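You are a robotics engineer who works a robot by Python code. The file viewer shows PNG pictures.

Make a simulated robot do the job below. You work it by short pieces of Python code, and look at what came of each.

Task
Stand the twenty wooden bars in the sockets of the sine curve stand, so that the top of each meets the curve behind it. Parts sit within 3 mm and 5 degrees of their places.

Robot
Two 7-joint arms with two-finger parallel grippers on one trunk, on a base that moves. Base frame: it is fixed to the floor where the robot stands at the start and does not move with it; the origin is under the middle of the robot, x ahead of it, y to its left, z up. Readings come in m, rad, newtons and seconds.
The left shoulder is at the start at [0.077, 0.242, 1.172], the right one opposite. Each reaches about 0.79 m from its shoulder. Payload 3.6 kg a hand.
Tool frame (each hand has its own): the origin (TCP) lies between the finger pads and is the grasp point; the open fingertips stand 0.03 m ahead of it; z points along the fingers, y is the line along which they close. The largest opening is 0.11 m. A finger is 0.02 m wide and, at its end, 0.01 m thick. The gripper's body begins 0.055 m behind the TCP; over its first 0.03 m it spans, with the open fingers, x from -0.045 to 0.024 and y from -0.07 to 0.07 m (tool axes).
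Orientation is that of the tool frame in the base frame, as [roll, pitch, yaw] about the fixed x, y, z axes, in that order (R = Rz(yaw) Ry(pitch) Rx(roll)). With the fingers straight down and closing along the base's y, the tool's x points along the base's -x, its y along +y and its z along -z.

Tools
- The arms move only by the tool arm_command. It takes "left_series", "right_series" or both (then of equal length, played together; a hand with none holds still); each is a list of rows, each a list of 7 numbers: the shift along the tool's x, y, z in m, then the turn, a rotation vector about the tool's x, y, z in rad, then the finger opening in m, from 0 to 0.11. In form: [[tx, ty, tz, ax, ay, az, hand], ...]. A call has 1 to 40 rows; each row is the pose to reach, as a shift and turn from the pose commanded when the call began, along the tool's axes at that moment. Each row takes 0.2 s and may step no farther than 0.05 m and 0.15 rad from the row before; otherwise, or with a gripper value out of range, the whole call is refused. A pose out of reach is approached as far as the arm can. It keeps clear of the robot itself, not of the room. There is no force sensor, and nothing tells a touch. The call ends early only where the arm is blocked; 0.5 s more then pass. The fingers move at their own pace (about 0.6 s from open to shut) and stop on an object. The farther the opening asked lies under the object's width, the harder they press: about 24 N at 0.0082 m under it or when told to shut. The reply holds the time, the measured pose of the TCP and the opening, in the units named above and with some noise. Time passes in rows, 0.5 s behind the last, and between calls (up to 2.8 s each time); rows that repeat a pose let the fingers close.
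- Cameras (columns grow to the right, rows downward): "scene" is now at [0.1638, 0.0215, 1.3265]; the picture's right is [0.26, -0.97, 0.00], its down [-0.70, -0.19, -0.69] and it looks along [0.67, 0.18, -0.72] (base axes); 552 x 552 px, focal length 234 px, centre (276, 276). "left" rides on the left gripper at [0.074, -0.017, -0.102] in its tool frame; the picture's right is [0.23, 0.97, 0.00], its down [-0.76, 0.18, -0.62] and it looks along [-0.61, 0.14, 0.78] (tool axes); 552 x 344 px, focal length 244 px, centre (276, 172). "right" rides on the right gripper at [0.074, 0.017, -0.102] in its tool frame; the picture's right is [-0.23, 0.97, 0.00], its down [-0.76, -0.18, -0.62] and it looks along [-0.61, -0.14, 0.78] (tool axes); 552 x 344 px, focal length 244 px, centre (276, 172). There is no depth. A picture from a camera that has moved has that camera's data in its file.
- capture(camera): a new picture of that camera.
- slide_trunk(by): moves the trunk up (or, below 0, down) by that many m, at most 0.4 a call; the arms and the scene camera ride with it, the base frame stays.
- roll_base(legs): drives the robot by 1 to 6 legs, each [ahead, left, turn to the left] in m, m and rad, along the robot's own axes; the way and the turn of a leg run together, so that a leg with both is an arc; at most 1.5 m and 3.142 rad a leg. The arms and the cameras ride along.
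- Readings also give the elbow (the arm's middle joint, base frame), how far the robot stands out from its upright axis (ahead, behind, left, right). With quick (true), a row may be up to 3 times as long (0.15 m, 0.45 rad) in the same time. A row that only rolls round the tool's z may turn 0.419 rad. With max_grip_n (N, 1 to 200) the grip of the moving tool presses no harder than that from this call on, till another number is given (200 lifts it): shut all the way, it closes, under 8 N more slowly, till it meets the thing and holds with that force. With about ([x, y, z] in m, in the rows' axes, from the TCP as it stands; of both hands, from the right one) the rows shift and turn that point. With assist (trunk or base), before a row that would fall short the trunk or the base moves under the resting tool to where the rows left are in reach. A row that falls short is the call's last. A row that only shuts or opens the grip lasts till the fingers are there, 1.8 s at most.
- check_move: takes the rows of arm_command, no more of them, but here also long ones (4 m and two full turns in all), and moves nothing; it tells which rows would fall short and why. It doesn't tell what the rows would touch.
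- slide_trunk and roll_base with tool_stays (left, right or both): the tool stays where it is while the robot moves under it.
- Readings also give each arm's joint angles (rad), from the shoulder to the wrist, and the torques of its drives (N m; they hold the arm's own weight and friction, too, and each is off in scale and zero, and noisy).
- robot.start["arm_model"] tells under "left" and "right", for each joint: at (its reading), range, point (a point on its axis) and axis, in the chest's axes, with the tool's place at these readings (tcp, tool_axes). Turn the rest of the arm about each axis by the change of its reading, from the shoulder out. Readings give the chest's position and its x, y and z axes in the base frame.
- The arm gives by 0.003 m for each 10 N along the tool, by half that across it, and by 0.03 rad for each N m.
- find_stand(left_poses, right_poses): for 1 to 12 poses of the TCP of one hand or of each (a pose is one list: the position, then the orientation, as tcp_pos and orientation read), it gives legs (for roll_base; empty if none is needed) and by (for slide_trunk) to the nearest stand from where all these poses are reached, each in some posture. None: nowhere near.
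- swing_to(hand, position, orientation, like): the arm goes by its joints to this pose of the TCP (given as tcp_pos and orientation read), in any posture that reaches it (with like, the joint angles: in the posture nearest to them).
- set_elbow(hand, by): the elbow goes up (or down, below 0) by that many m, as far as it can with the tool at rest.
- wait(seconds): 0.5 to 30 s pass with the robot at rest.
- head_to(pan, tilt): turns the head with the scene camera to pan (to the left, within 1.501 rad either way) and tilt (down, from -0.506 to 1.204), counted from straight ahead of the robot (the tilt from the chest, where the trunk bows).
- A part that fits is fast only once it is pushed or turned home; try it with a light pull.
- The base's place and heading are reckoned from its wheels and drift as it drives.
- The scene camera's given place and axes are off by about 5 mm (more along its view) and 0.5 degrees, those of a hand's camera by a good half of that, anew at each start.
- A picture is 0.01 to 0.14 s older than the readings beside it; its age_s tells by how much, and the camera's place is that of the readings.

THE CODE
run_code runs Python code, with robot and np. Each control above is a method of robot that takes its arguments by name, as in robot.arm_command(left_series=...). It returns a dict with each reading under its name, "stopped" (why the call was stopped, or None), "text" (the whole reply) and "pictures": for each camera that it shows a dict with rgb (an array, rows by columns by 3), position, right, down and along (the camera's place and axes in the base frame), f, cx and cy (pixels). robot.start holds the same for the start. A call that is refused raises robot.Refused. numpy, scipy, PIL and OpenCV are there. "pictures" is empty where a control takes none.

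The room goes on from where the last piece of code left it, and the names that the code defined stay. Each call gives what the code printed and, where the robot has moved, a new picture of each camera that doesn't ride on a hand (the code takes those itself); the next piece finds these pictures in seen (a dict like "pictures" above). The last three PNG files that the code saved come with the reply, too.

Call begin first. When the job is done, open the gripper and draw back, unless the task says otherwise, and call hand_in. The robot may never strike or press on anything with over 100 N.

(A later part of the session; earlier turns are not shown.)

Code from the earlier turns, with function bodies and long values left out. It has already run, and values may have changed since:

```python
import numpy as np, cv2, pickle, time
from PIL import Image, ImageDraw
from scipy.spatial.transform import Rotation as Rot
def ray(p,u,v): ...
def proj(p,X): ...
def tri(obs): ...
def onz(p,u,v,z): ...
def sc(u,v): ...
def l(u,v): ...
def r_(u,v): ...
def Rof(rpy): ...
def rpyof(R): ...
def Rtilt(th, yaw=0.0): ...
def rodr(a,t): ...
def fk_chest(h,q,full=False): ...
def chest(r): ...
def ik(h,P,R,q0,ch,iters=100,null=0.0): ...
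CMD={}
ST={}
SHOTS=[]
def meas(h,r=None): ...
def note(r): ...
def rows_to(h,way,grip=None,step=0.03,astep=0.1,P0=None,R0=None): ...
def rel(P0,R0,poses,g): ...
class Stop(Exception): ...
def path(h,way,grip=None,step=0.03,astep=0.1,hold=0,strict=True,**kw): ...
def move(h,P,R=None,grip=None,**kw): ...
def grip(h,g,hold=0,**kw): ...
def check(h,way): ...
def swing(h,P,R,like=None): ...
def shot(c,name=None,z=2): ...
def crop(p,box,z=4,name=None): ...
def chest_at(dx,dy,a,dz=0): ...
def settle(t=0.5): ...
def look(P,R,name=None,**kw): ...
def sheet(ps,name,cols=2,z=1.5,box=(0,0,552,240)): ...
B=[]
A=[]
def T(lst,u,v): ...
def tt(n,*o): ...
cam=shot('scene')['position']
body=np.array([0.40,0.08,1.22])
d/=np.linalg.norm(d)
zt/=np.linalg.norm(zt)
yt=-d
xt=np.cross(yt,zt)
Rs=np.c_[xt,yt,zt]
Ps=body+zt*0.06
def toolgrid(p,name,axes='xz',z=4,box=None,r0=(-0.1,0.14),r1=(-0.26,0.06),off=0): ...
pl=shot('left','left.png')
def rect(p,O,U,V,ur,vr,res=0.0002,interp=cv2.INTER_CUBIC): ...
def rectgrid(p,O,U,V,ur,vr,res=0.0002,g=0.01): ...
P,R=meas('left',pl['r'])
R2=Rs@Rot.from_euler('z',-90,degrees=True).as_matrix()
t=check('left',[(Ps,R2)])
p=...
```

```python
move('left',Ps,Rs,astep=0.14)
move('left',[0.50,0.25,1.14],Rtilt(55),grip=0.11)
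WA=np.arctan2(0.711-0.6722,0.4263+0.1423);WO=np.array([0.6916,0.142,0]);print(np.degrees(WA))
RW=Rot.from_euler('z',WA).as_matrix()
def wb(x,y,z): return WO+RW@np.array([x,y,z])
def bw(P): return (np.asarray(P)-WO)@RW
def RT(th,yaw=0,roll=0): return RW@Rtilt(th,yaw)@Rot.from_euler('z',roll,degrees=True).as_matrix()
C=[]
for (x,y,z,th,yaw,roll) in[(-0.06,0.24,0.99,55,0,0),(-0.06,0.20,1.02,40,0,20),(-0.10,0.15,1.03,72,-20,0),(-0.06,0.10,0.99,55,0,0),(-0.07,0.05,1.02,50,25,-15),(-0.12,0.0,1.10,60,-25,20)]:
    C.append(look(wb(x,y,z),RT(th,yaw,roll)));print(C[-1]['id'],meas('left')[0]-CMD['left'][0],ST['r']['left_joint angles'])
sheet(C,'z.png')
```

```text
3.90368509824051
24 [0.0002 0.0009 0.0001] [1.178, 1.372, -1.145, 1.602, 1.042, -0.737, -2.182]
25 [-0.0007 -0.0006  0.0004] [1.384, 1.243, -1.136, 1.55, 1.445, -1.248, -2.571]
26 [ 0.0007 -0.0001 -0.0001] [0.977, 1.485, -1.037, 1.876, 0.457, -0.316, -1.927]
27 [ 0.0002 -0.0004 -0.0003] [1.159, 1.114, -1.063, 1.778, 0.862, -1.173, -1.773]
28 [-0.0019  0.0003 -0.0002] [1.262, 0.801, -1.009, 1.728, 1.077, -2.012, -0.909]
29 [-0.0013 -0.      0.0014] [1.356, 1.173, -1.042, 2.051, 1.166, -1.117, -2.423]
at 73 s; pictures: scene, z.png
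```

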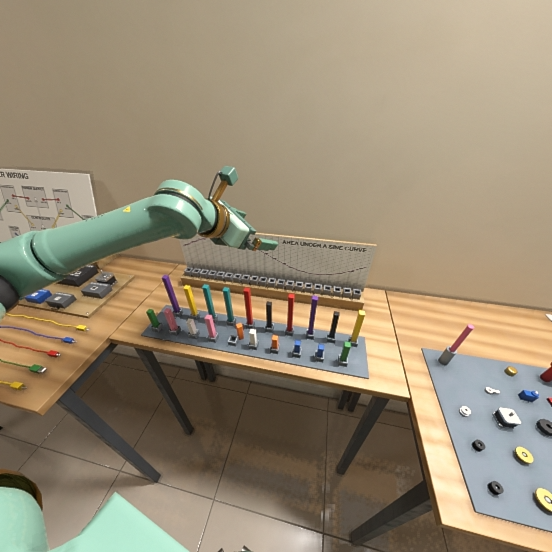

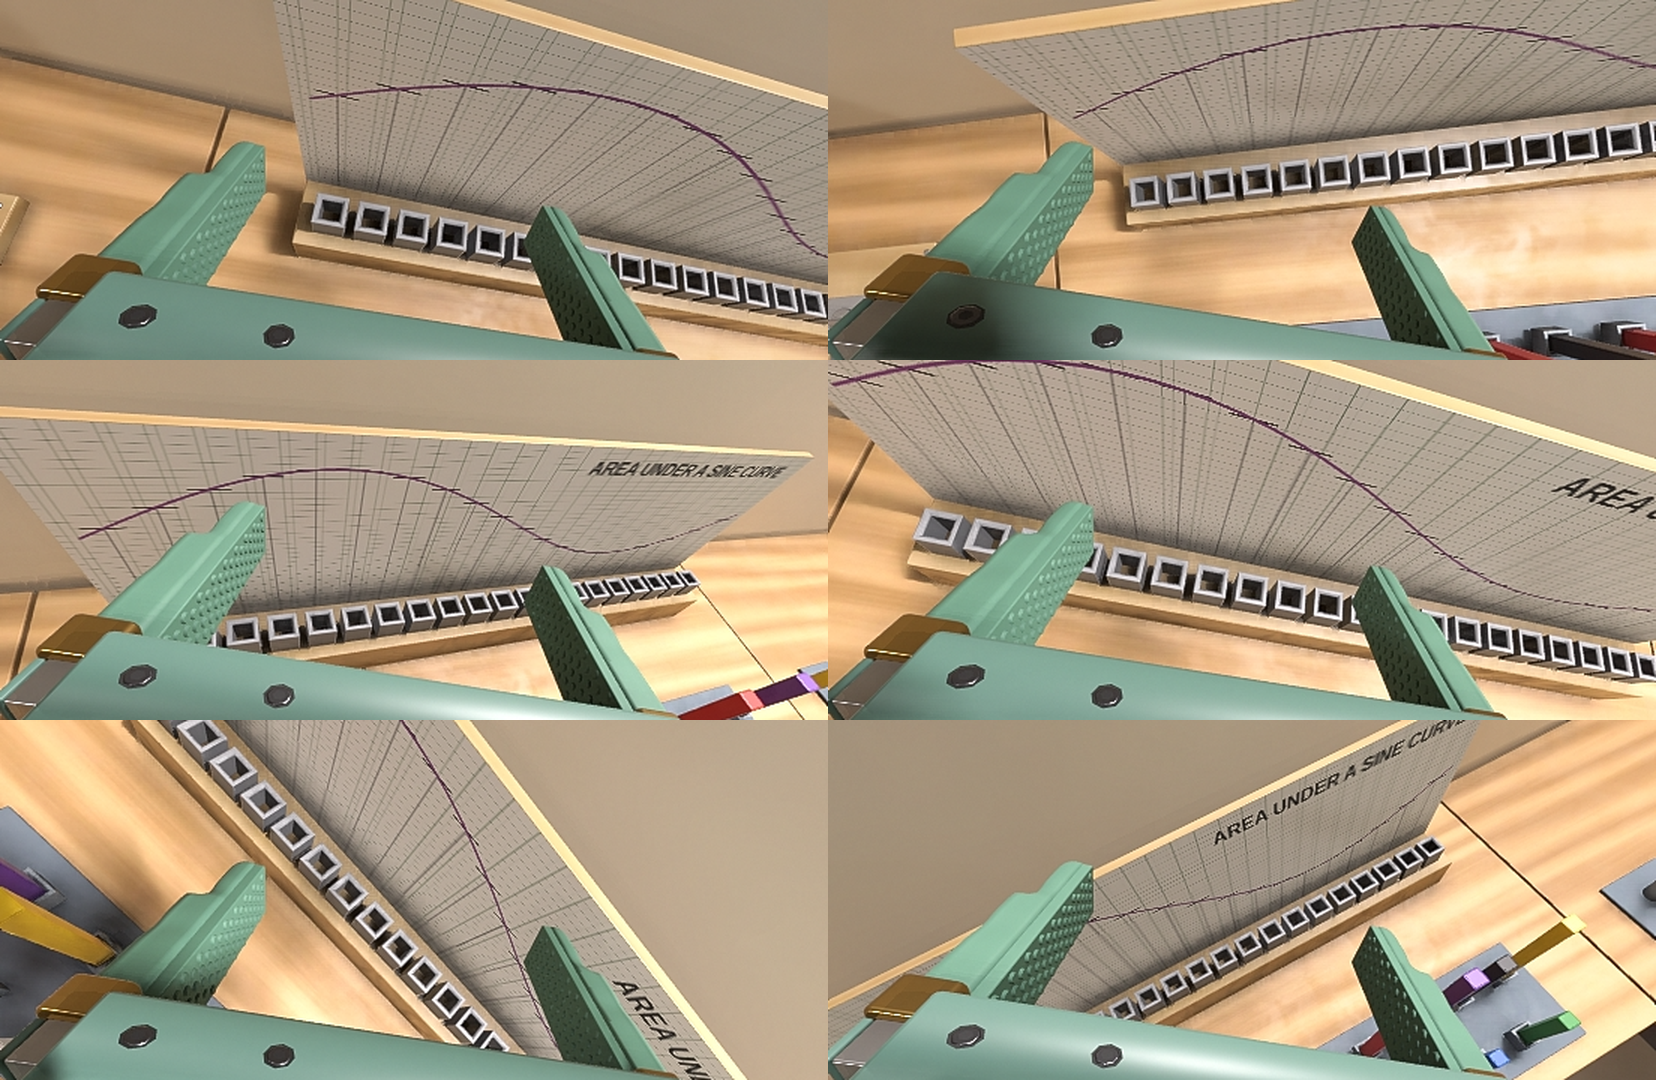

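```python
D=[]
for (x,y,z,th,yaw,roll) in[(-0.06,-0.04,0.99,55,0,0),(-0.06,-0.10,1.02,40,-20,-10),(-0.06,-0.17,0.99,55,0,0),(-0.06,-0.26,0.99,55,0,0),(-0.08,-0.15,1.03,55,-10,30),(-0.17,-0.10,1.04,80,0,0),(-0.17,0.10,1.04,80,0,0),(-0.17,0.25,1.04,80,0,0),(-0.07,0.2,1.02,55,15,-25),(-0.06,0.1,1.08,35,0,0)]:
    D.append(look(wb(x,y,z),RT(th,yaw,roll)));print(D[-1]['id'],meas('left')[0]-CMD['left'][0],ST['r']['left_joint angles'])
sheet(D,'z.png')
```

```text
30 [-0.0023 -0.0015 -0.0005] [1.211, 0.745, -1.082, 1.737, 0.812, -1.534, -1.557]
31 [-0.0004  0.0003  0.0006] [1.368, 0.63, -1.035, 1.548, 1.299, -1.555, -1.861]
32 [-0.0007 -0.0014 -0.0003] [1.312, 0.386, -1.182, 1.497, 0.777, -1.67, -1.417]
33 [-0.0009 -0.     -0.0004] [1.37, 0.11, -1.215, 1.21, 0.719, -1.648, -1.401]
34 [ 0.0005 -0.001  -0.0008] [1.452, 0.581, -1.297, 1.709, 0.934, -1.552, -2.026]
35 [-0.0015 -0.0018  0.0004] [1.075, 0.682, -1.182, 2.18, 0.37, -1.96, -1.157]
36 [-0.0012 -0.0003 -0.0015] [0.99, 1.424, -1.173, 2.321, 0.168, -1.297, -1.101]
37 [-0.0024 -0.      0.0001] [1.011, 1.784, -1.323, 2.101, -0.3, -0.717, -0.824]
38 [-0.0003  0.0013 -0.0012] [1.162, 1.258, -1.026, 1.763, 0.922, -1.278, -1.206]
39 [-0.0006  0.0007 -0.0013] [1.492, 0.995, -1.031, 1.555, 1.567, -1.724, -1.934]
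at 95 s; pictures: scene, z.png
```

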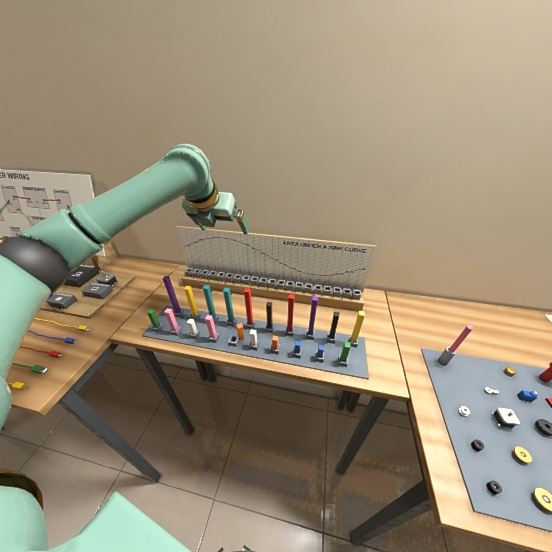

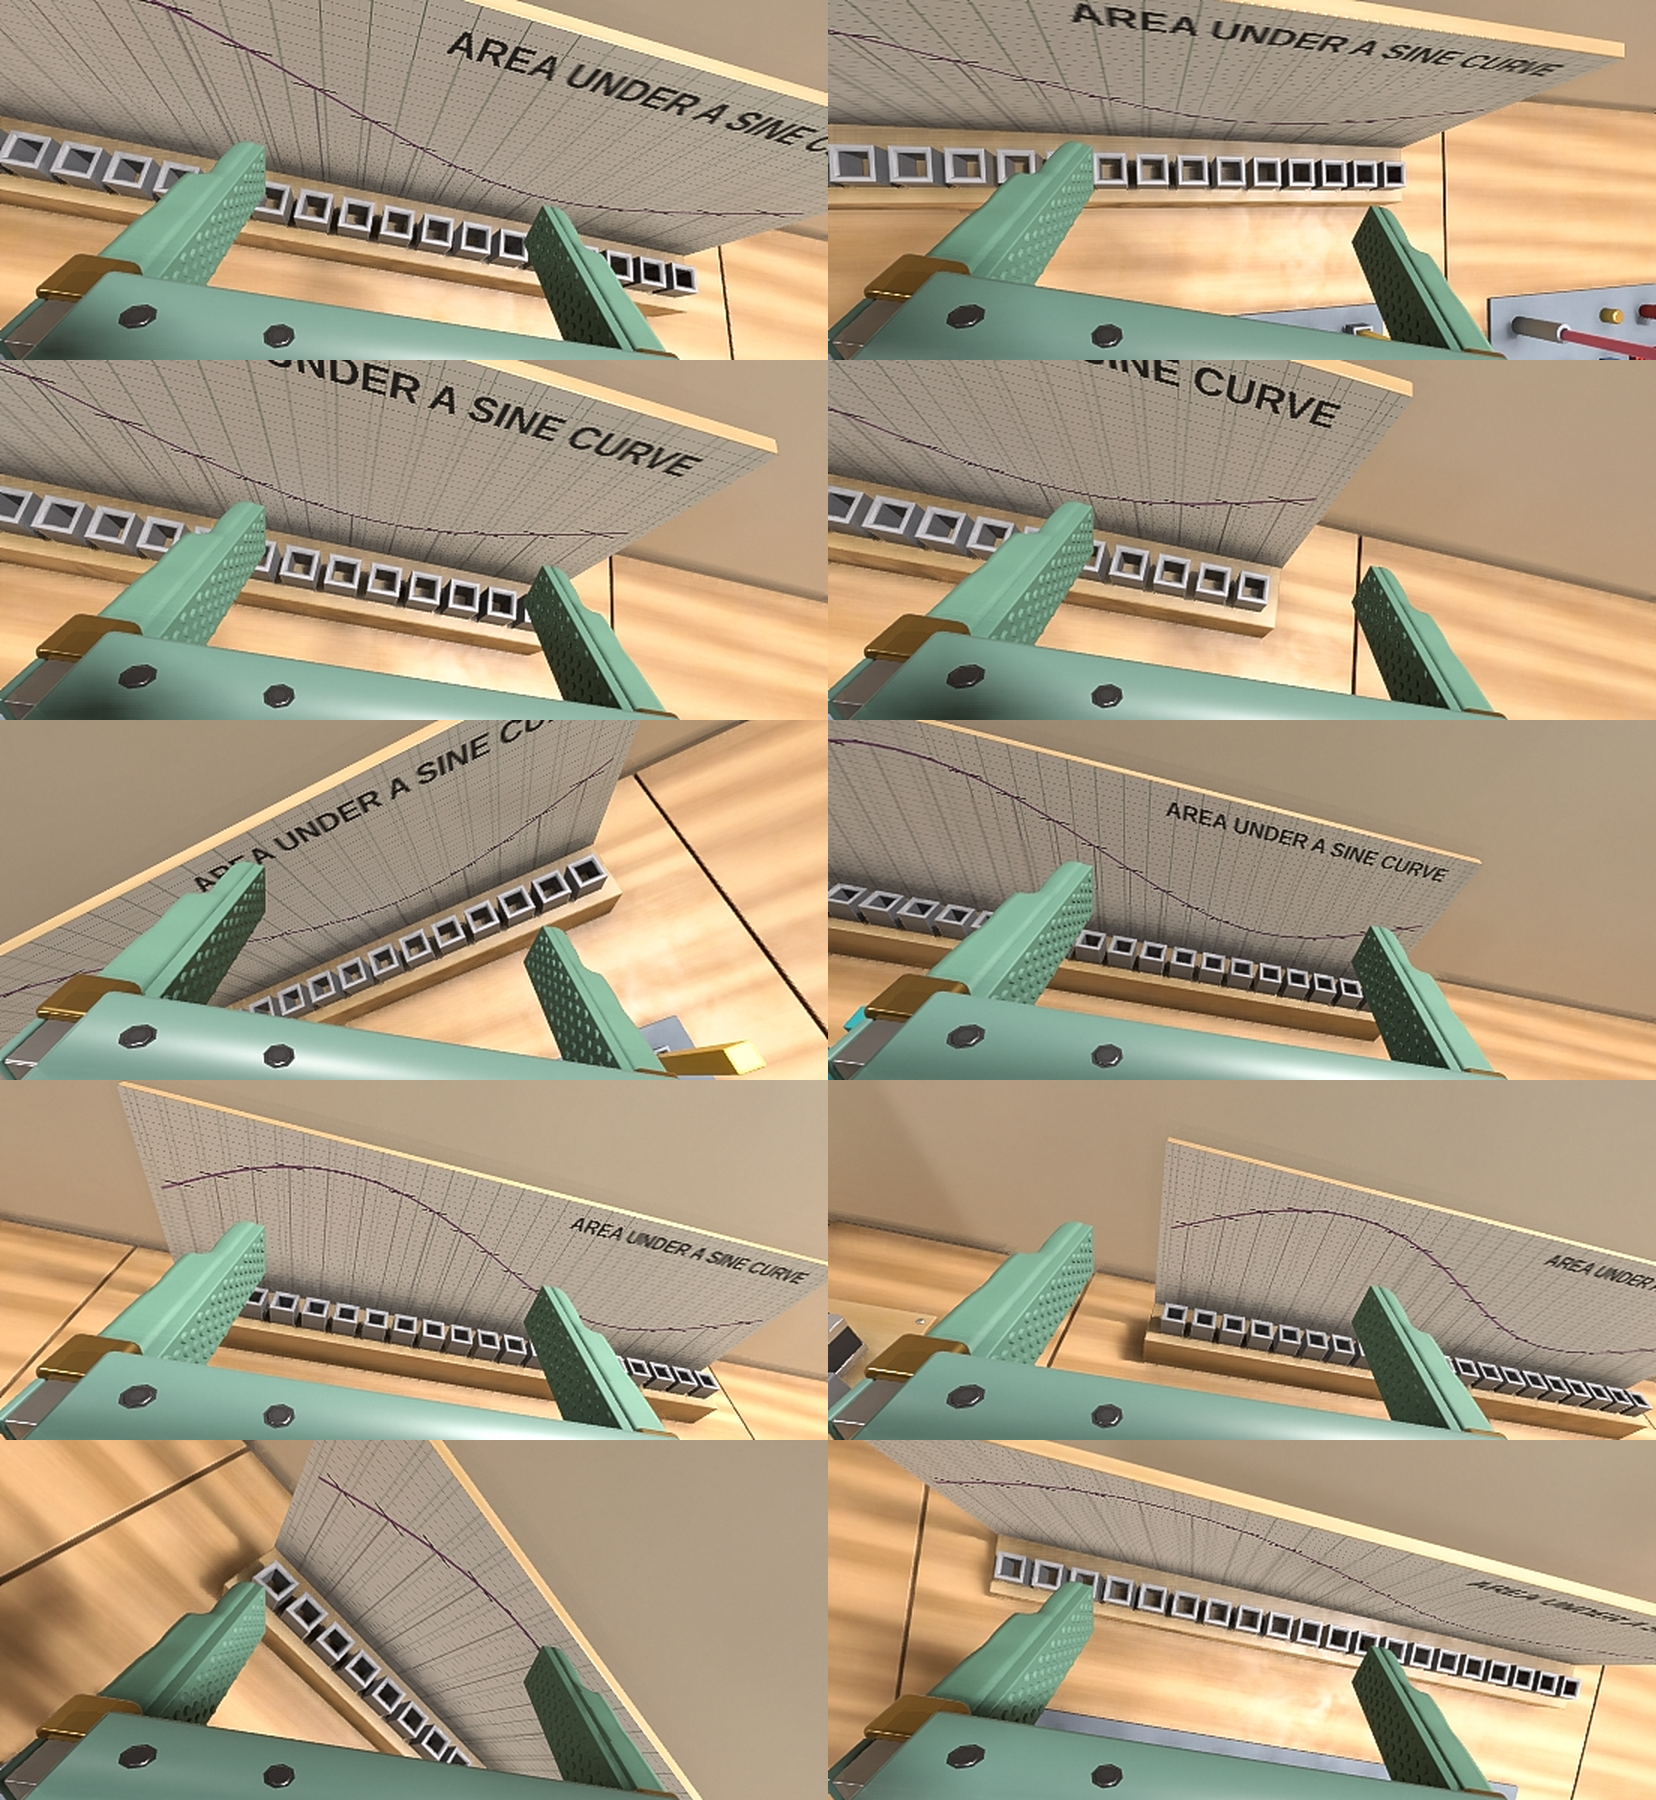

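```python
ims=[]
for p,y0 in((C[0],0.255),(C[3],0.09),(D[0],-0.045),(D[3],-0.255)):
    ims.append(np.array(rectgrid(p,wb(0,y0,0.862),RW[:,1],RW[:,0],(0.06,-0.06),(0.02,-0.02),0.0001,0.005)))
Image.fromarray(np.vstack(ims)).save('z.png')
```

```text
at 95 s; pictures: z.png
```

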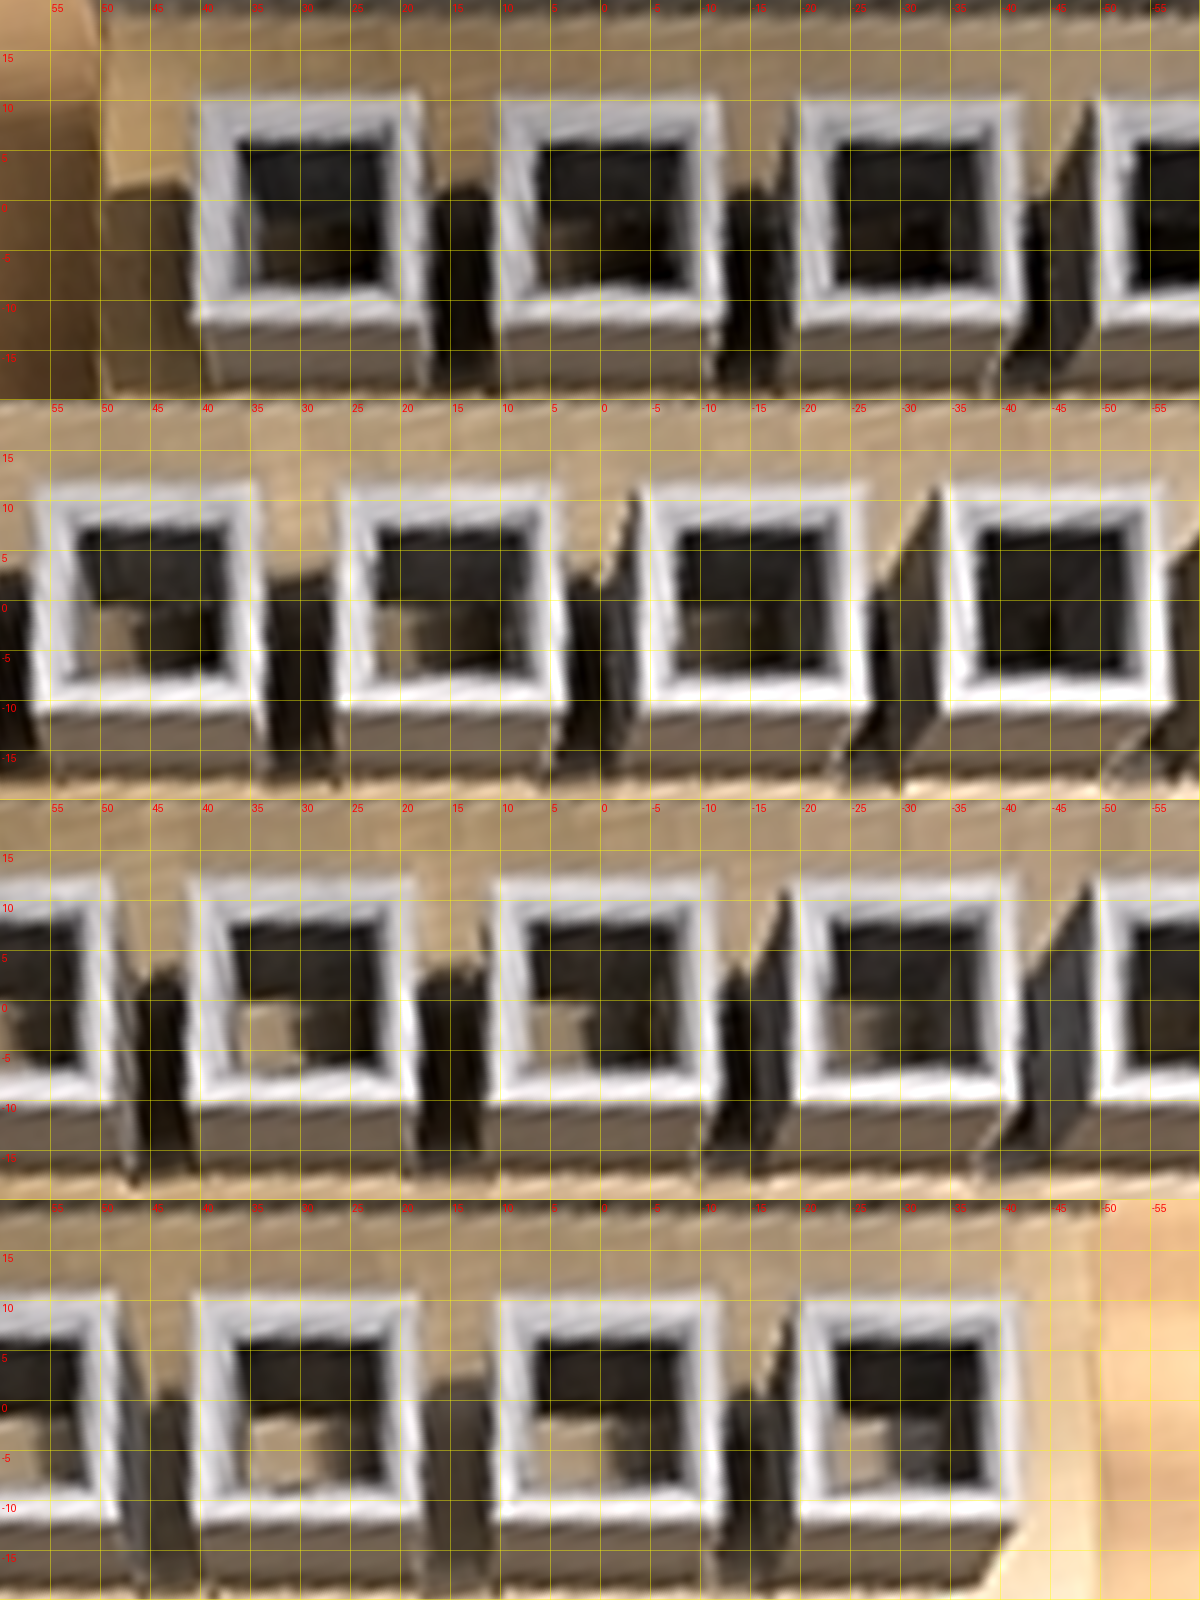

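```python
from scipy.optimize import least_squares
from scipy.ndimage import gaussian_filter, gaussian_filter1d, map_coordinates
def gmask(p):
    hsv=cv2.cvtColor(p['rgb'],cv2.COLOR_RGB2HSV)
    m=np.zeros((344,552),np.uint8)
    cv2.fillPoly(m,[np.array([(0,205),(45,167),(74,167),(120,114),(140,110),(160,92),(180,94),(180,130),(143,188),(372,223),(346,162),(361,135),(376,136),(404,168),(432,229),(458,236),(500,300),(552,344),(0,344)])],1)
    return m
GM110=cv2.dilate(gmask(C[0]),np.ones((5,5),np.uint8))
def subpk(s,xs):
    i=int(np.argmax(s))
    if i==0 or i==len(s)-1: return None
    a,b,c=s[i-1:i+2];return xs[i]+(xs[1]-xs[0])*0.5*(a-c)/(a-2*b+c),b
def find_rim(p,cen,mask,half=0.0112,rng=0.004,res=0.0002):
    cen=np.array(cen,float)
    for it in range(2):
        cs=proj(p,cen+np.array([[a,b,0] for a in(-.013,0,.013) for b in(-.013,0,.013)])@RW.T)
        if cs.min()<2 or cs[:,0].max()>550 or cs[:,1].max()>342: return None
        if mask[cs[:,1].astype(int),cs[:,0].astype(int)].any(): return None
        im,us,vs=rect(p,cen,RW[:,0],RW[:,1],(-0.02,0.02001),(-0.02,0.02001),res)
        b=im[...,2].astype(float);out=[];sc_=[]
        for ax in(0,1):
            sel=np.abs(us)<0.007
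            pr=b[sel].mean(0) if ax==0 else b[:,sel].mean(1)
            g=gaussian_filter1d(pr,2,order=1);g=np.sign(g)*np.sqrt(np.abs(g))
            ds=np.arange(-rng,rng,res/2)
            s=np.interp(ds-half,us,g)-np.interp(ds+half,us,g)
            k=subpk(s,ds)
            if k is None:return None
            e=[]
            for sg in(-1,1):
                dd=np.arange(-0.0012,0.0012,res)+k[0]+sg*half
                idx=np.round((dd-us[0])/res).astype(int)
                kk=subpk(-sg*g[idx],us[idx])
                if kk is None:return None
                e.append(kk[0])
            out.append((e[0]+e[1])/2);sc_.append(e[1]-e[0])
        cen=cen+RW@[out[0],out[1],0];rng=0.002
    return cen,sc_
SY=0.285-0.03*np.arange(20)
views=B+A+C+D;OBS=[]
for p in views:
    o=[]
    for k in range(20):
        c=wb(0,SY[k],0.862)
        if np.linalg.norm(c-p['position'])>0.42:continue
        f=find_rim(p,c,GM110)
        if f: OBS.append((p['id'],k,proj(p,f[0])));o.append(np.r_[(bw(f[0])-[0,SY[k],0.862])[:2],f[1]]*1000)
    if o:print(p['id'],len(o),np.round(np.median(o,0),2),np.round(np.std(o,0),2))
```

```text
10 7 [ 0.31 -0.76 22.39 22.8 ] [0.2  0.2  0.24 0.18]
11 9 [ 0.26 -0.12 22.55 22.89] [0.17 0.6  0.18 0.16]
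12 11 [-0.34 -0.75 22.67 22.63] [0.3  0.93 0.26 0.23]
13 12 [-0.85 -0.19 22.7  22.87] [0.23 0.93 0.25 0.29]
14 8 [-1.03  0.2  22.77 22.64] [0.17 0.53 0.17 0.27]
18 1 [-0.69 -0.91 22.99 22.52] [0. 0. 0. 0.]
19 4 [ 1.17 -1.15 23.05 22.64] [0.25 0.17 0.06 0.32]
24 8 [-1.08 -0.76 22.17 22.55] [0.16 0.84 0.27 0.14]
25 13 [ 0.47  0.04 21.95 22.53] [0.13 0.36 0.31 0.21]
26 7 [ 0.89 -1.68 22.66 22.73] [0.03 0.27 0.13 0.13]
27 9 [ 0.33  0.02 22.48 22.86] [0.07 0.76 0.21 0.13]
28 2 [-3.83 -0.93 22.69 22.84] [0.02 0.15 0.03 0.03]
29 6 [ 3.07 -2.09 22.73 22.84] [0.05 0.32 0.1  0.09]
30 9 [ 0.92 -0.19 22.6  22.84] [0.06 0.94 0.31 0.34]
31 10 [-0.63 -1.24 22.17 22.67] [0.15 0.48 0.27 0.28]
32 7 [-0.81 -0.18 22.69 22.85] [0.09 1.19 0.25 0.21]
33 6 [-0.64 -0.46 22.7  22.75] [0.11 1.   0.25 0.34]
34 9 [ 1.22 -1.27 22.71 22.88] [0.13 0.63 0.24 0.24]
35 8 [-0.46  0.74 23.18 22.48] [0.07 0.31 0.07 0.28]
36 8 [ 0.41 -0.1  23.16 22.44] [0.08 0.21 0.05 0.29]
37 5 [ 1.14  0.73 23.12 22.68] [0.04 0.23 0.07 0.3 ]
38 5 [-3.54 -1.33 22.54 22.7 ] [0.13 0.08 0.21 0.08]
39 8 [-1.19 -0.21 22.26 22.89] [0.33 0.72 0.22 0.17]
at 95 s; pictures: none, as the robot has not moved
```

```python
def Rcam(p):
    M=np.c_[p['right'],p['down'],p['along']];U,_,Vt=np.linalg.svd(M);return U@Vt
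def corr(p,c):
    R=Rcam(p);q=dict(p);q['position']=p['position']+R@c[:3];R2=R@Rot.from_rotvec(c[3:6]).as_matrix()
    q['right'],q['down'],q['along']=R2.T
    if len(c)>6:q['f']=p['f']*(1+c[6])
    return q
ids=sorted({o[0] for o in OBS});by={i:(np.array([o[1] for o in OBS if o[0]==i]),np.array([o[2] for o in OBS if o[0]==i])) for i in ids}
def socks(s):
    R=Rot.from_euler('xz',[s[4],s[3]]).as_matrix();return s[:3]+np.c_[0*SY,SY*(1+s[5]),0*SY]@R.T
def res(x,free):
    z=x0.copy();z[free]=x;S=socks(z[7:])
    return np.concatenate([(proj(corr(SHOTS[i],z[:7]),S[by[i][0]])-by[i][1]).ravel() for i in ids])
x0=np.r_[np.zeros(7),WO[0],WO[1],0.862,WA,0,0]
for free in([7,8,9,10],[0,1,2,3,4,5,7,8,9,10],[0,1,2,3,4,5,7,8,9,10,11,12],list(range(13))):
    o=least_squares(res,x0[free],args=(free,),loss='soft_l1',f_scale=0.3,x_scale=0.001);z=x0.copy();z[free]=o.x
    print('rms',np.sqrt(np.mean(o.fun**2)),np.median(abs(o.fun)),np.round(z*1000,2))
    if len(free)==10:z10=z
S=socks(z10[7:])
for i in ids:
    q=corr(SHOTS[i],z10[:7]);e=np.array([(onz(q,*uv,z10[9])-S[k])@RW for k,uv in zip(*by[i])])[:,:2]*1000
    print(i,len(e),np.round(e.mean(0),2),np.round(e.std(0),2),SHOTS[i]['r']['chest position'])
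```

```text
rms 0.7973244750434093 0.3908006647297668 [  0.     0.     0.     0.     0.     0.     0.   690.88 141.85 863.2   66.23   0.     0.  ]
rms 0.44901567113109103 0.2518591425587431 [  1.35   2.55  -0.54   2.37   8.07   2.1    0.   689.5  137.54 863.84  65.98   0.     0.  ]
rms 0.4454268232177464 0.23363145966279575 [  1.65   2.52  -0.46   2.57   7.14   1.94   0.   689.58 137.53 863.85  66.82   2.12   0.29]
rms 0.44478100454056096 0.2317174087475209 [  1.59   2.71  -1.27   3.12   7.35   2.     2.9  689.54 137.52 863.87  66.87   2.28   0.27]
10 7 [ 0.36 -0.57] [0.04 0.14] [0.0022, -0.0791, 1.1749]
11 9 [ 0.47 -0.08] [0.11 0.29] [0.0021, -0.0799, 1.173]
12 11 [ 0.12 -0.64] [0.08 0.26] [0.0021, -0.0799, 1.173]
13 12 [-0.24 -0.06] [0.13 0.25] [0.0021, -0.08, 1.173]
14 8 [-0.42 -0.23] [0.13 0.24] [0.0021, -0.0801, 1.173]
18 1 [ 0.1  -1.17] [0. 0.] [0.0019, -0.0788, 1.1753]
19 4 [ 1.65 -1.43] [0.05 0.23] [0.0019, -0.0788, 1.1755]
24 8 [-1.06  0.28] [0.06 0.5 ] [0.0035, -0.0797, 1.1719]
25 13 [0.06 0.66] [0.08 0.13] [0.0036, -0.0797, 1.1719]
26 7 [-0.6  -0.31] [0.04 0.06] [0.0036, -0.0797, 1.1719]
27 9 [0.65 0.42] [0.15 0.47] [0.0036, -0.0797, 1.1719]
28 2 [-0.78 -0.77] [0.02 0.02] [0.0036, -0.0798, 1.1719]
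29 6 [ 0.73 -0.72] [0.06 0.06] [0.0036, -0.0798, 1.1719]
30 9 [1.45 0.36] [0.22 0.21] [0.0036, -0.0798, 1.1719]
31 10 [ 0.05 -0.47] [0.19 0.2 ] [0.0036, -0.0799, 1.1719]
32 7 [-0.09  0.47] [0.05 0.29] [0.0036, -0.0798, 1.1719]
33 6 [0.26 0.03] [0.04 0.13] [0.0037, -0.08, 1.1719]
34 9 [-0.35  0.13] [0.07 0.09] [0.0037, -0.08, 1.1718]
35 8 [-0.67  0.68] [0.06 0.1 ] [0.0037, -0.0799, 1.1718]
36 8 [-0.26 -0.2 ] [0.1  0.26] [0.0026, -0.0793, 1.1747]
37 5 [0.2 0.8] [0.04 0.04] [0.0007, -0.0792, 1.1767]
38 5 [-0.84 -0.69] [0.05 0.1 ] [0.0007, -0.0792, 1.1767]
39 8 [ 0.1  -0.14] [0.12 0.45] [0.0009, -0.0791, 1.1767]
at 95 s; pictures: none, as the robot has not moved
```

```python
CAL=z10[:7].copy();WO=np.array([0.68955,0.13754,0]);WA=0.0666;RW=Rot.from_euler('z',WA).as_matrix();ZR=0.8638
def cc(p): return corr(p,CAL)
Ac=[cc(p) for p in A];Bc=[cc(p) for p in B]
def tw(n,*o):
    X,e=tri(o);print(n,np.round(bw(X)*1000,1),np.abs(e).max());return bw(X)
a=lambda u,v:T(Ac,u,v)
BAR={}
for n,o in dict(purple1=[(1025,452),(414,860)],yellow1=[(97,445),(1133,489),(485,888)],teal1=[(187,451),(1219,494),(567,895)],teal2=[(903,56),(285,467),(1299,508),(638,906)],
  red1=[(1001,65),(374,476),(1383,517),(716,913)],black1=[(101,72),(1114,112),(446,511),(1423,543)],red2=[(168,54),(1197,100),(539,504),(1525,540)],purple2=[(267,67),(1286,112),(618,514),(1596,549)],
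  black2=[(361,116),(1340,150),(643,542)],yellow2=[(441,120),(1417,155),(718,548)],
  green1=[(356,970),(SHOTS,0)][:1]+[],pink1=[(64,551),(1087,585),(432,976)],white1=[(1167,601),(488,988)],pink2=[(884,177),(1243,602)],orange1=[(32,152),(346,572),(1315,597)],white2=[(82,179),(395,597),(660,1007)],
  orange2=[(1150,220),(457,607),(702,1013)],blue1=[(1216,230),(514,615),(1464,636)],blue2=[(319,213),(1279,238),(1513,642)],green2=[(387,215),(645,626),(1589,647)]).items():
    if len(o)>1:BAR[n]=tw(n,*[a(*x) for x in o])
print(bw(onz(*a(356,970),0.88)))
b=lambda u,v:T(Bc,u,v)
tw('curve start',b(325,82),b(942,32));tw('curve end',b(740,500),b(1441,466),b(467,788));tw('base front top L',b(313,195),b(985,165),a(343,757))
tw('mat NL',a(16,598),a(318,1006));tw('mat FL',a(1022,496),a(331,885));tw('mat NR',a(437,264),a(640,661),a(1564,676));tw('empty holder',a(43,187),a(327,597),a(1286,620))
ims=[np.array(rectgrid(cc(p),wb(0.027,0,0),RW[:,1],[0,0,1],(0.33,-0.33),(1.04,0.83),0.0004,0.015)) for p in(D[5],D[6])]
Image.fromarray(np.vstack(ims)).save('z.png')
```

```text
purple1 [-153.9  246.7  954.1] 1.1
yellow1 [-154.6  188.9  928.4] 1.0
teal1 [-154.7  131.1  940.9] 0.9
teal2 [-154.6   73.2  940.1] 0.8
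red1 [-155.1   15.4  949.7] 1.0
black1 [-154.5  -42.7  912.6] 0.7
red2 [-154.9 -100.7  949.6] 0.9
purple2 [-154.9 -158.5  954.6] 1.2
black2 [-153.6 -216.4  911.8] 0.7
yellow2 [-154.3 -274.3  926.7] 0.9
pink1 [-219.3  216.6  898.2] 0.8
white1 [-220.3  159.4  869. ] 0.5
pink2 [-219.7  100.4  898.2] 0.6
orange1 [-200.5   28.6  860.6] 0.6
white2 [-218.9  -14.4  868.8] 0.6
orange2 [-219.5  -72.4  858.8] 0.3
blue1 [-220.4 -129.   857.8] 0.3
blue2 [-219.7 -188.2  854.8] 0.9
green2 [-219.8 -245.5  882.7] 0.7
[-0.2181  0.2753  0.88  ]
curve start [ 28.7 298.9 941.9] 0.0
curve end [  28.5 -298.5  939.9] 0.8
base front top L [-14.6 308.8 846.1] 0.8
mat NL [-248.7  307.6  810.6] 0.3
mat FL [-126.3  309.5  807.5] 0.4
mat NR [-247.  -307.7  807.2] 0.6
empty holder [-219.5   44.3  824.3] 0.9
at 95 s; pictures: z.png
```

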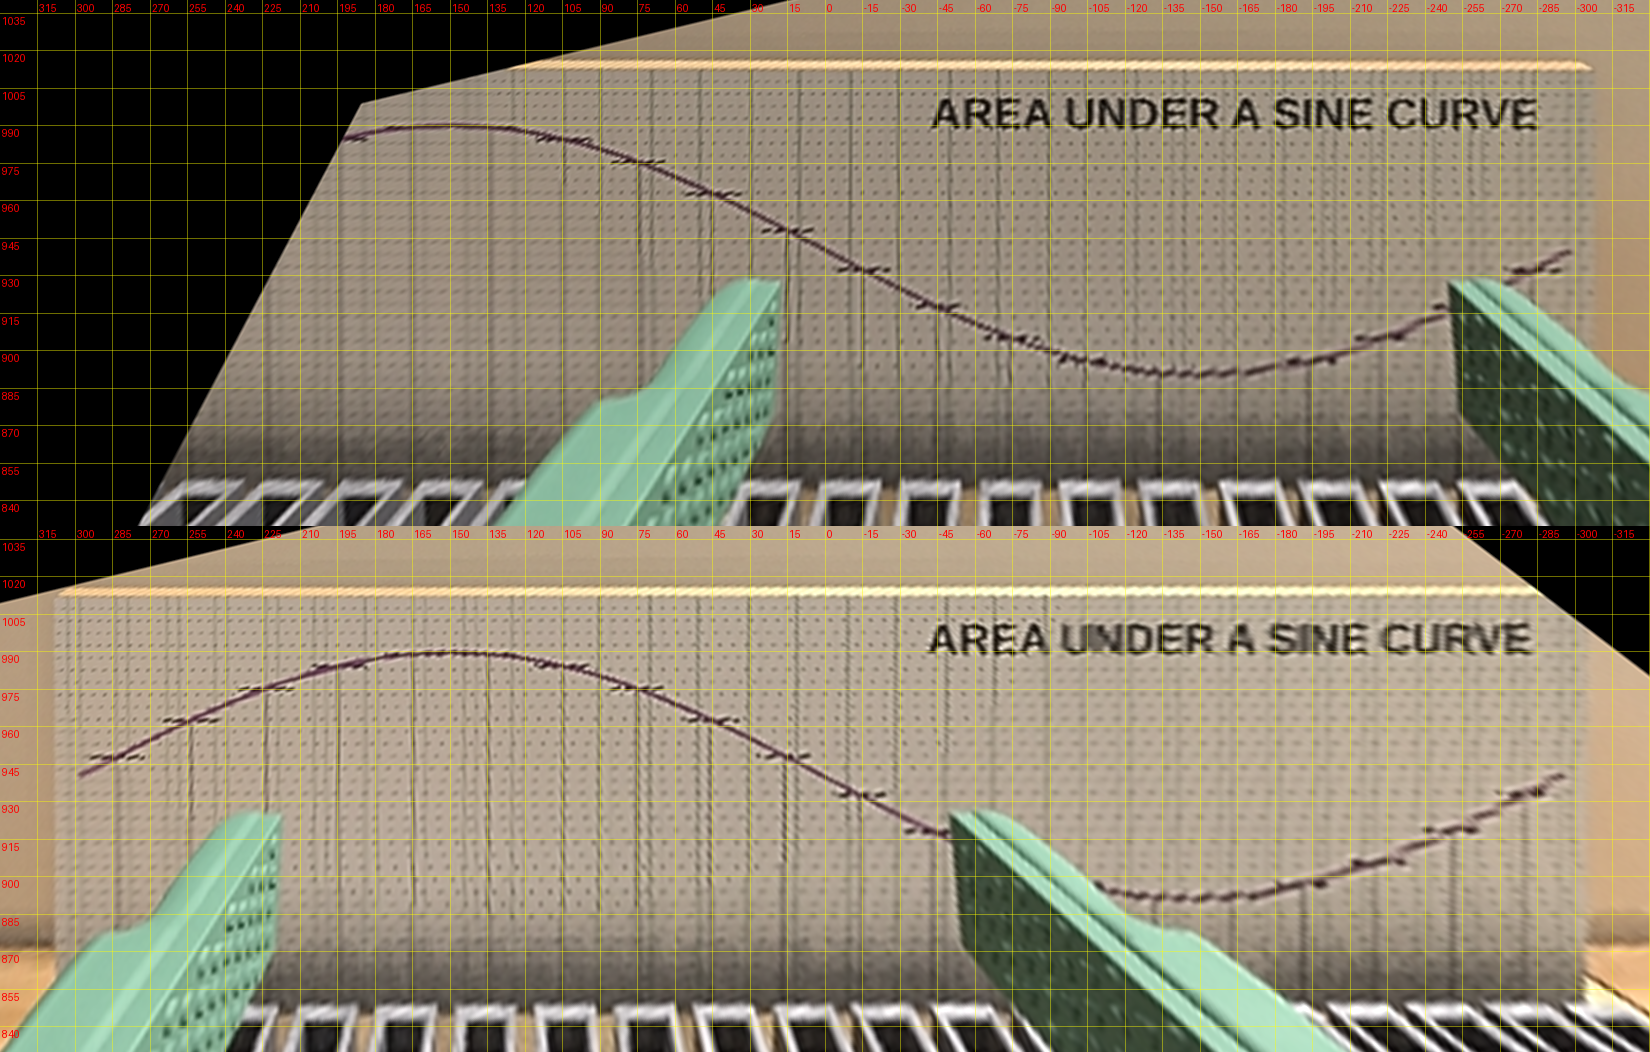

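```python
move('left',wb(-0.12,0.0,1.10),RT(55))
F=[]
for g in(0.11,0.06,0.03,0.014):
    grip('left',g,hold=3);F.append(shot('left'));print(ST['r']['left_gripper_width'])
# camera in tool frame
Ms=[];ts=[]
for p in views:
    P,R=meas('left',p['r']);Ms.append(R.T@Rcam(p));ts.append(R.T@(p['position']-P))
U,_,Vt=np.linalg.svd(np.mean(Ms,0));MC=U@Vt;TC=np.mean(ts,0);print(MC,TC,np.std(ts,0),np.std(Ms,0).max())
TCc=TC+MC@CAL[:3];MCc=MC@Rot.from_rotvec(CAL[3:6]).as_matrix();print(TCc,MCc)
def toolcam(p):
    q=dict(p);q['position']=TCc;q['right'],q['down'],q['along']=MCc.T;return q
ims=[]
for p in F:
    g=p['r']['left_gripper_width']
    ims.append(np.hstack([np.array(rectgrid(toolcam(p),[0,g/2,0],[0,0,1],[1,0,0],(0.045,-0.04),(0.02,-0.02),0.0001,0.005)),np.array(rectgrid(toolcam(p),[0.009,-g/2,0],[0,0,1],[0,1,0],(0.045,-0.04),(0.02,-0.02),0.0001,0.005))]))
Image.fromarray(np.vstack(ims)).save('z.png')
```

```text
0.11
0.0597
0.0298
0.0135
[[ 0.227  -0.7617 -0.6069]
 [ 0.9739  0.1773  0.1418]
 [-0.0005 -0.6233  0.782 ]] [ 0.075  -0.0169 -0.1023] [0.0008 0.001  0.001 ] 0.0016648331761276224
[ 0.0736 -0.0152 -0.1043] [[ 0.2303 -0.7636 -0.6033]
 [ 0.9731  0.1756  0.1493]
 [-0.0081 -0.6214  0.7835]]
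at 101 s; pictures: scene, z.png
```

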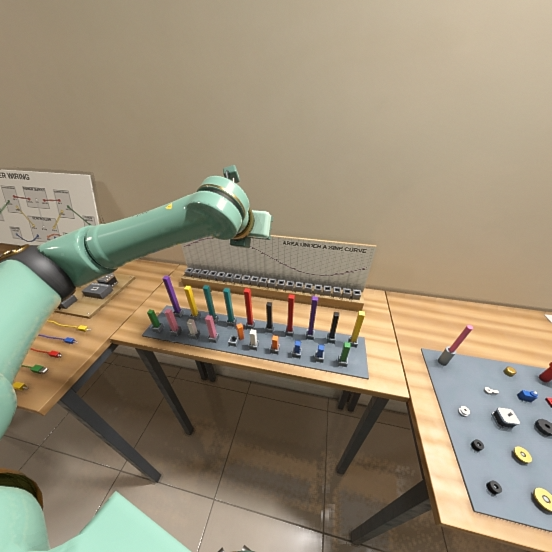

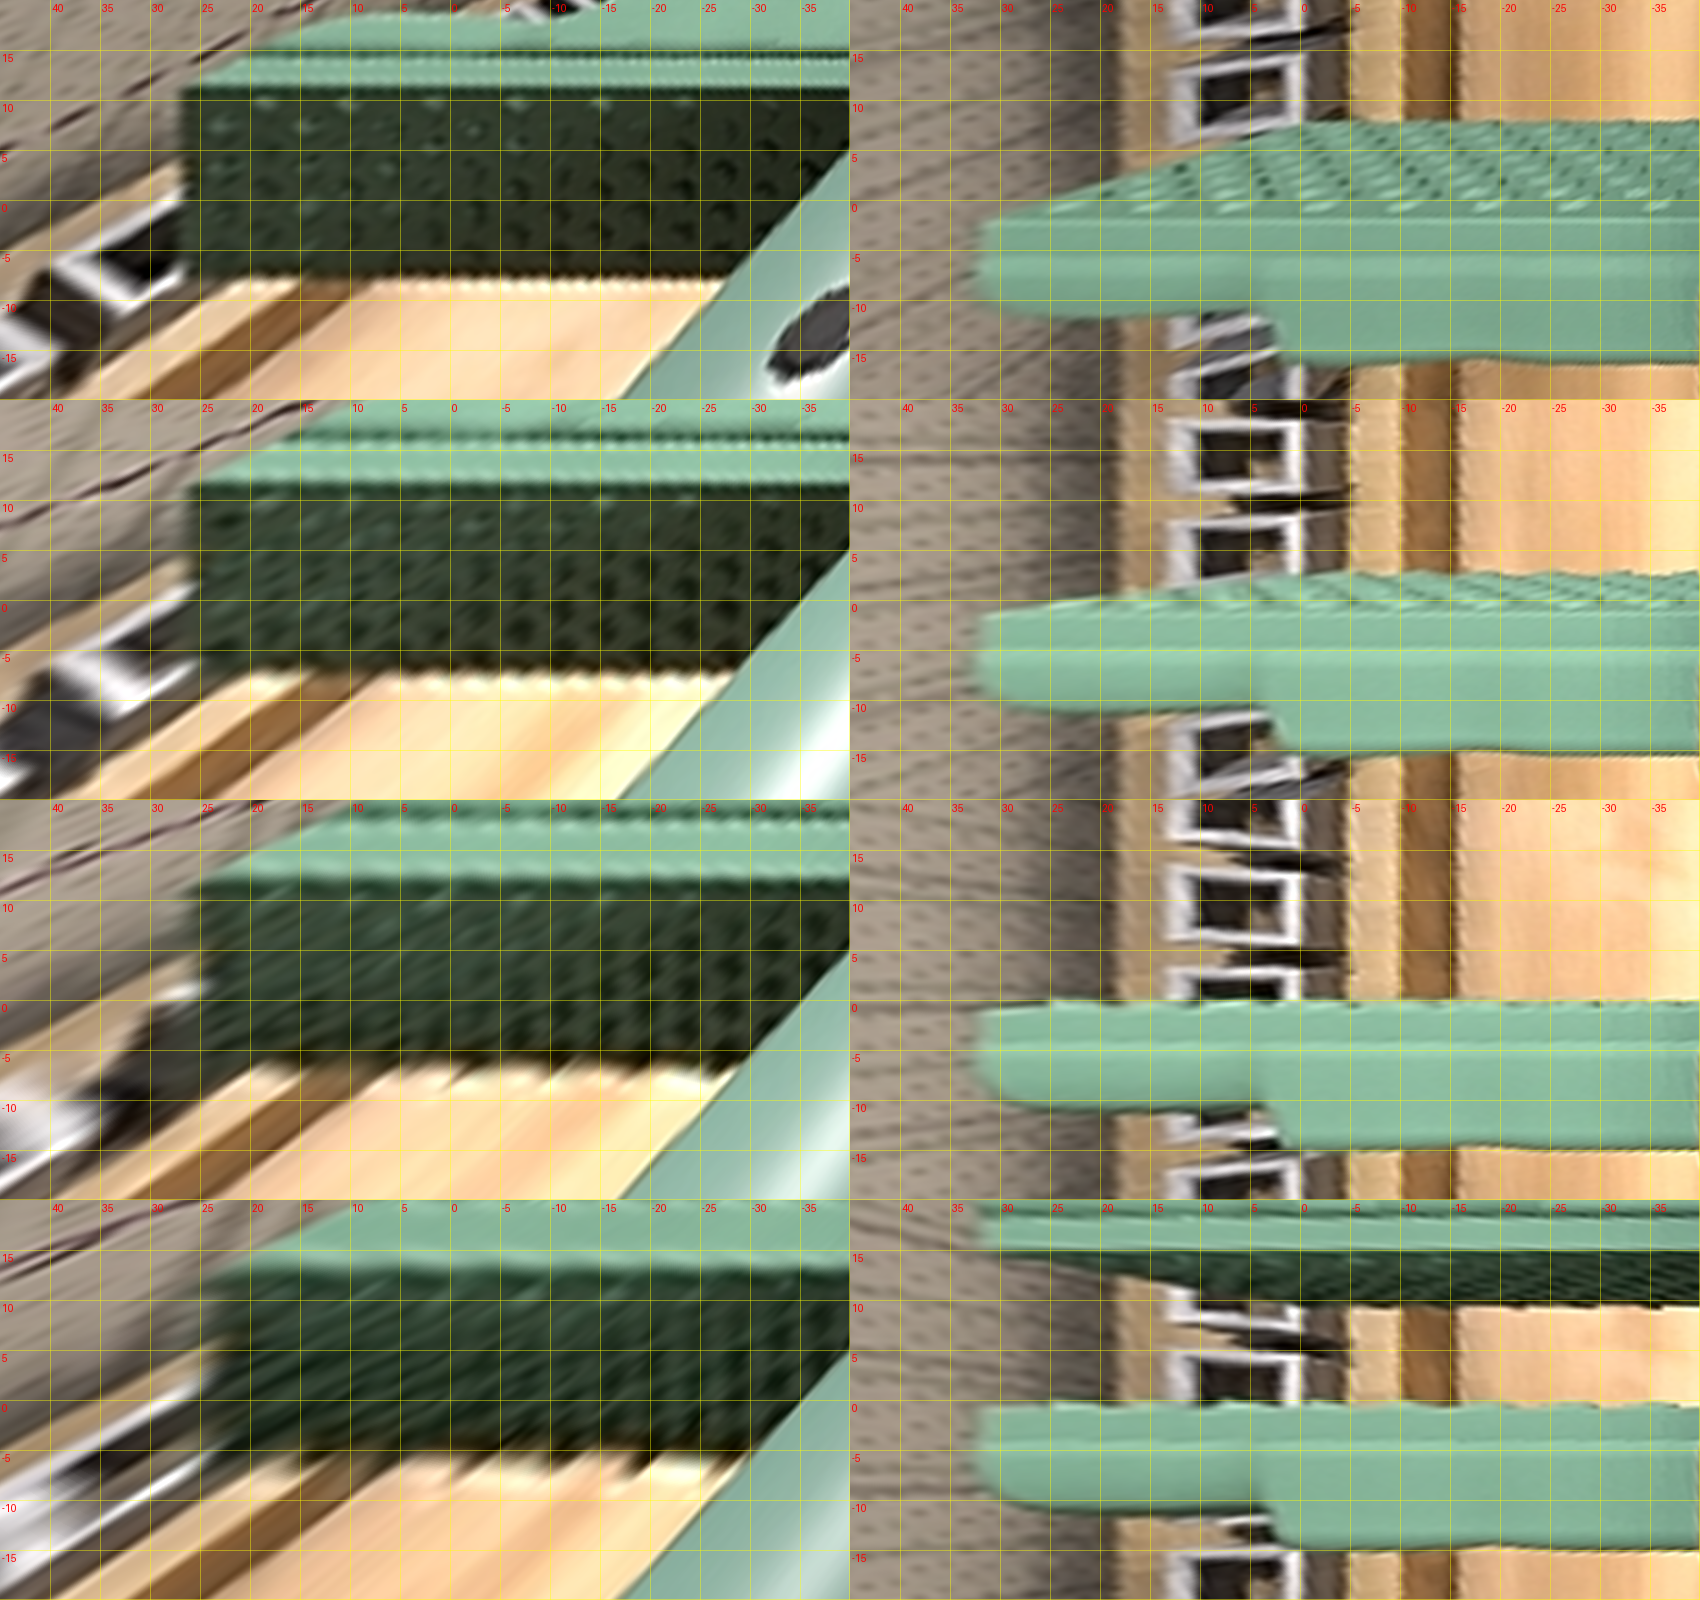

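```python
def viatcp(p,h='left'):
    P,R=meas(h,p['r']);q=dict(p);q['position']=P+R@TC;q['right'],q['down'],q['along']=(R@MC).T;return q
def viafk(p):
    c,C_=chest(p['r']);U,_,Vt=np.linalg.svd(C_);C_=U@Vt;P,R=fk_chest('left',p['r']['left_joint angles']);P=c+C_@P;R=C_@R;q=dict(p);q['position']=P+R@TC;q['right'],q['down'],q['along']=(R@MC).T;return q
for nm,fn in(('tcp',viatcp),('fk',viafk)):
    V={i:fn(SHOTS[i]) for i in ids}
    def res2(x,free):
        z=x0.copy();z[free]=x;S=socks(z[7:])
        return np.concatenate([(proj(corr(V[i],z[:7]),S[by[i][0]])-by[i][1]).ravel() for i in ids])
    for free in([0,1,2,3,4,5,7,8,9,10],list(range(13))):
        o=least_squares(res2,x0[free],args=(free,),loss='soft_l1',f_scale=0.3,x_scale=0.001);z=x0.copy();z[free]=o.x
        print(nm,'rms',np.sqrt(np.mean(o.fun**2)),np.median(abs(o.fun)),np.round(z*1000,2))
        if nm=='tcp' and len(free)==10:zt10=z
for p in views+F:
    P,R=meas('left',p['r']);q=viatcp(p);f=viafk(p)
    print(p['id'],np.round((p['position']-q['position'])*1000,1),np.round(Rot.from_matrix(Rcam(p)@Rcam(q).T).as_rotvec()*1000,1),np.round((f['position']-q['position'])*1000,1),np.round((f['position']-p['position'])*1000,1),np.round((P-p['cmd']['left'][0])*1000,1))
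```

```text
tcp rms 0.5649646112156302 0.3481885363157744 [  1.57   3.79   2.04   1.05   9.54   3.58   0.   688.66 136.01 861.15  65.08   0.     0.  ]
tcp rms 0.5583680606599658 0.31177584125844504 [  2.13   3.37   3.17   0.61   7.97   3.2   -4.18 689.05 135.92 861.02  66.31   2.76   1.2 ]
fk rms 0.5446520187192495 0.30884364828122557 [  1.97   3.32   0.28   4.46   9.92   3.55   0.   689.94 135.86 862.13  65.37   0.     0.  ]
fk rms 0.5110597055027839 0.2828147615022374 [  1.92   4.12  -5.55   7.06  10.49   3.55  21.09 689.86 135.73 862.3   65.46   0.5    0.17]
10 [-0.1 -0.1  1.2] [-0.1  1.1 -0.2] [-0.6  1.1  0.8] [-0.5  1.2 -0.3] [-0.2  0.2 -0.4]
11 [-0.3  0.9  0.1] [-2.   0.1 -1.3] [-1.2 -0.1 -0.9] [-0.9 -1.  -1. ] [0.2 0.  1.1]
12 [ 0.9 -1.5  0.3] [-1.6 -0.1 -1.6] [ 0.  -1.8  0.4] [-0.8 -0.3  0.1] [-1.7  1.7 -0.3]
13 [-0.7  0.4  0.2] [-0.6  1.1  0.5] [-1.8  0.6  0. ] [-1.1  0.2 -0.2] [-0.3 -0.4 -0.6]
14 [ 1.6  0.2 -1. ] [-2.   1.2  0.1] [ 0.3  0.  -0.2] [-1.3 -0.1  0.7] [-2.2  0.1 -1.2]
15 [0.2 1.1 0.1] [-0.3 -1.   0. ] [-1.2  0.8 -0.1] [-1.4 -0.3 -0.3] [-0.5 -1.1  1.1]
16 [-1.3 -0.3 -1.2] [-1.3 -2.4 -0. ] [-1.  -0.3 -0.2] [0.3 0.  0.9] [-1.3  1.1  1. ]
17 [-1.7  0.1  0.9] [ 0.  -1.1 -0.7] [-2.4  0.7  1.1] [-0.7  0.6  0.2] [0.6 1.3 1.8]
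18 [-0.5 -0.6 -0.5] [-0.7  0.2 -2.1] [-0.7  0.6  0.8] [-0.2  1.2  1.3] [-2.3  0.   1.7]
19 [ 0.5 -1.1  1.4] [-1.2 -0.5 -3.6] [0.1 0.5 1.5] [-0.4  1.6  0. ] [-1.8  1.4 -1.5]
24 [-0.8 -0.2 -0.8] [-0.   0.7 -1. ] [ 0.8 -0.8 -1.5] [ 1.6 -0.6 -0.7] [0.2 0.9 0.1]
25 [-0.2  1.1 -0.4] [1.9 1.1 2. ] [ 0.4  0.5 -1.2] [ 0.6 -0.6 -0.8] [-0.7 -0.6  0.4]
26 [-0.4 -0.9  0.3] [1.8 0.2 1.6] [ 0.5 -0.5 -1.6] [ 1.   0.5 -1.9] [ 0.7 -0.1 -0.1]
27 [0.7 0.1 1.2] [-0.4  2.1  1.8] [ 0.8 -0.5 -1.3] [ 0.1 -0.6 -2.5] [ 0.2 -0.4 -0.3]
28 [ 1.3 -1.5 -0.1] [ 0.4  0.1 -1.4] [ 1.3 -0.3 -1.6] [ 0.1  1.2 -1.5] [-1.9  0.3 -0.2]
29 [ 1.  -0.2 -0.8] [-1.1 -1.2  2. ] [ 0.7 -1.1 -2.6] [-0.3 -0.9 -1.8] [-1.3 -0.   1.4]
30 [3.  0.3 0.2] [1.  0.1 3.7] [ 2.  -0.6 -1.5] [-1.  -1.  -1.7] [-2.3 -1.5 -0.5]
31 [-0.9 -1.3 -0.4] [-0.4  0.1 -0.5] [-0.1 -1.3 -2.8] [ 0.8 -0.1 -2.4] [-0.4  0.3  0.6]
32 [ 0.   1.1 -0.5] [ 1.9 -1.7  0.2] [ 0.8  1.  -2.7] [ 0.8 -0.1 -2.2] [-0.7 -1.4 -0.3]
33 [-0.5  0.4  0.3] [ 0.2 -2.8  0.1] [-0.   0.1 -1.5] [ 0.5 -0.3 -1.7] [-0.9 -0.  -0.4]
34 [-0.1  1.6 -0.1] [0.9 1.5 1.2] [ 0.4  0.5 -1.7] [ 0.5 -1.  -1.6] [ 0.5 -1.  -0.8]
35 [0.8 1.8 0.3] [1.4 0.2 2.6] [ 1.4  1.2 -1.5] [ 0.6 -0.6 -1.9] [-1.5 -1.8  0.4]
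36 [0.5 0.6 0. ] [-1.1  0.5 -1.1] [-0.2  0.7  1.1] [-0.7  0.1  1.1] [-1.2 -0.3 -1.5]
37 [ 1.   1.4 -0.3] [ 0.4  0.4 -0.4] [-0.5  0.7 -1. ] [-1.5 -0.7 -0.7] [-2.4 -0.   0.1]
38 [ 0.1 -2.2  1.3] [1.8 0.2 1.2] [-0.5 -1.4 -0.2] [-0.6  0.8 -1.5] [-0.3  1.3 -1.2]
39 [-0.7 -0.1  2.6] [-0.3 -0.7 -0.5] [-1.3  0.6  0.7] [-0.6  0.7 -1.9] [-0.6  0.7 -1.3]
40 [-0.7  0.1 -0.2] [-0.8  0.2 -0.7] [-1.3 -1.3  0. ] [-0.6 -1.5  0.2] [ 0.9  0.9 -0.4]
41 [-0.9  0.1 -0.2] [-0.6 -1.   0.5] [-1.2 -1.3 -0.1] [-0.3 -1.3  0.1] [ 1.   0.5 -0.4]
42 [-0.9  0.1 -0.1] [-0.4 -0.6  0.4] [-1.5 -1.6 -0.1] [-0.5 -1.6  0. ] [ 0.8  1.  -0.4]
43 [-0.7  0.1 -0.1] [-0.3 -0.1  0.3] [-1.3 -0.8 -0.5] [-0.6 -0.9 -0.4] [ 1.2  0.8 -1. ]
at 101 s; pictures: none, as the robot has not moved
```

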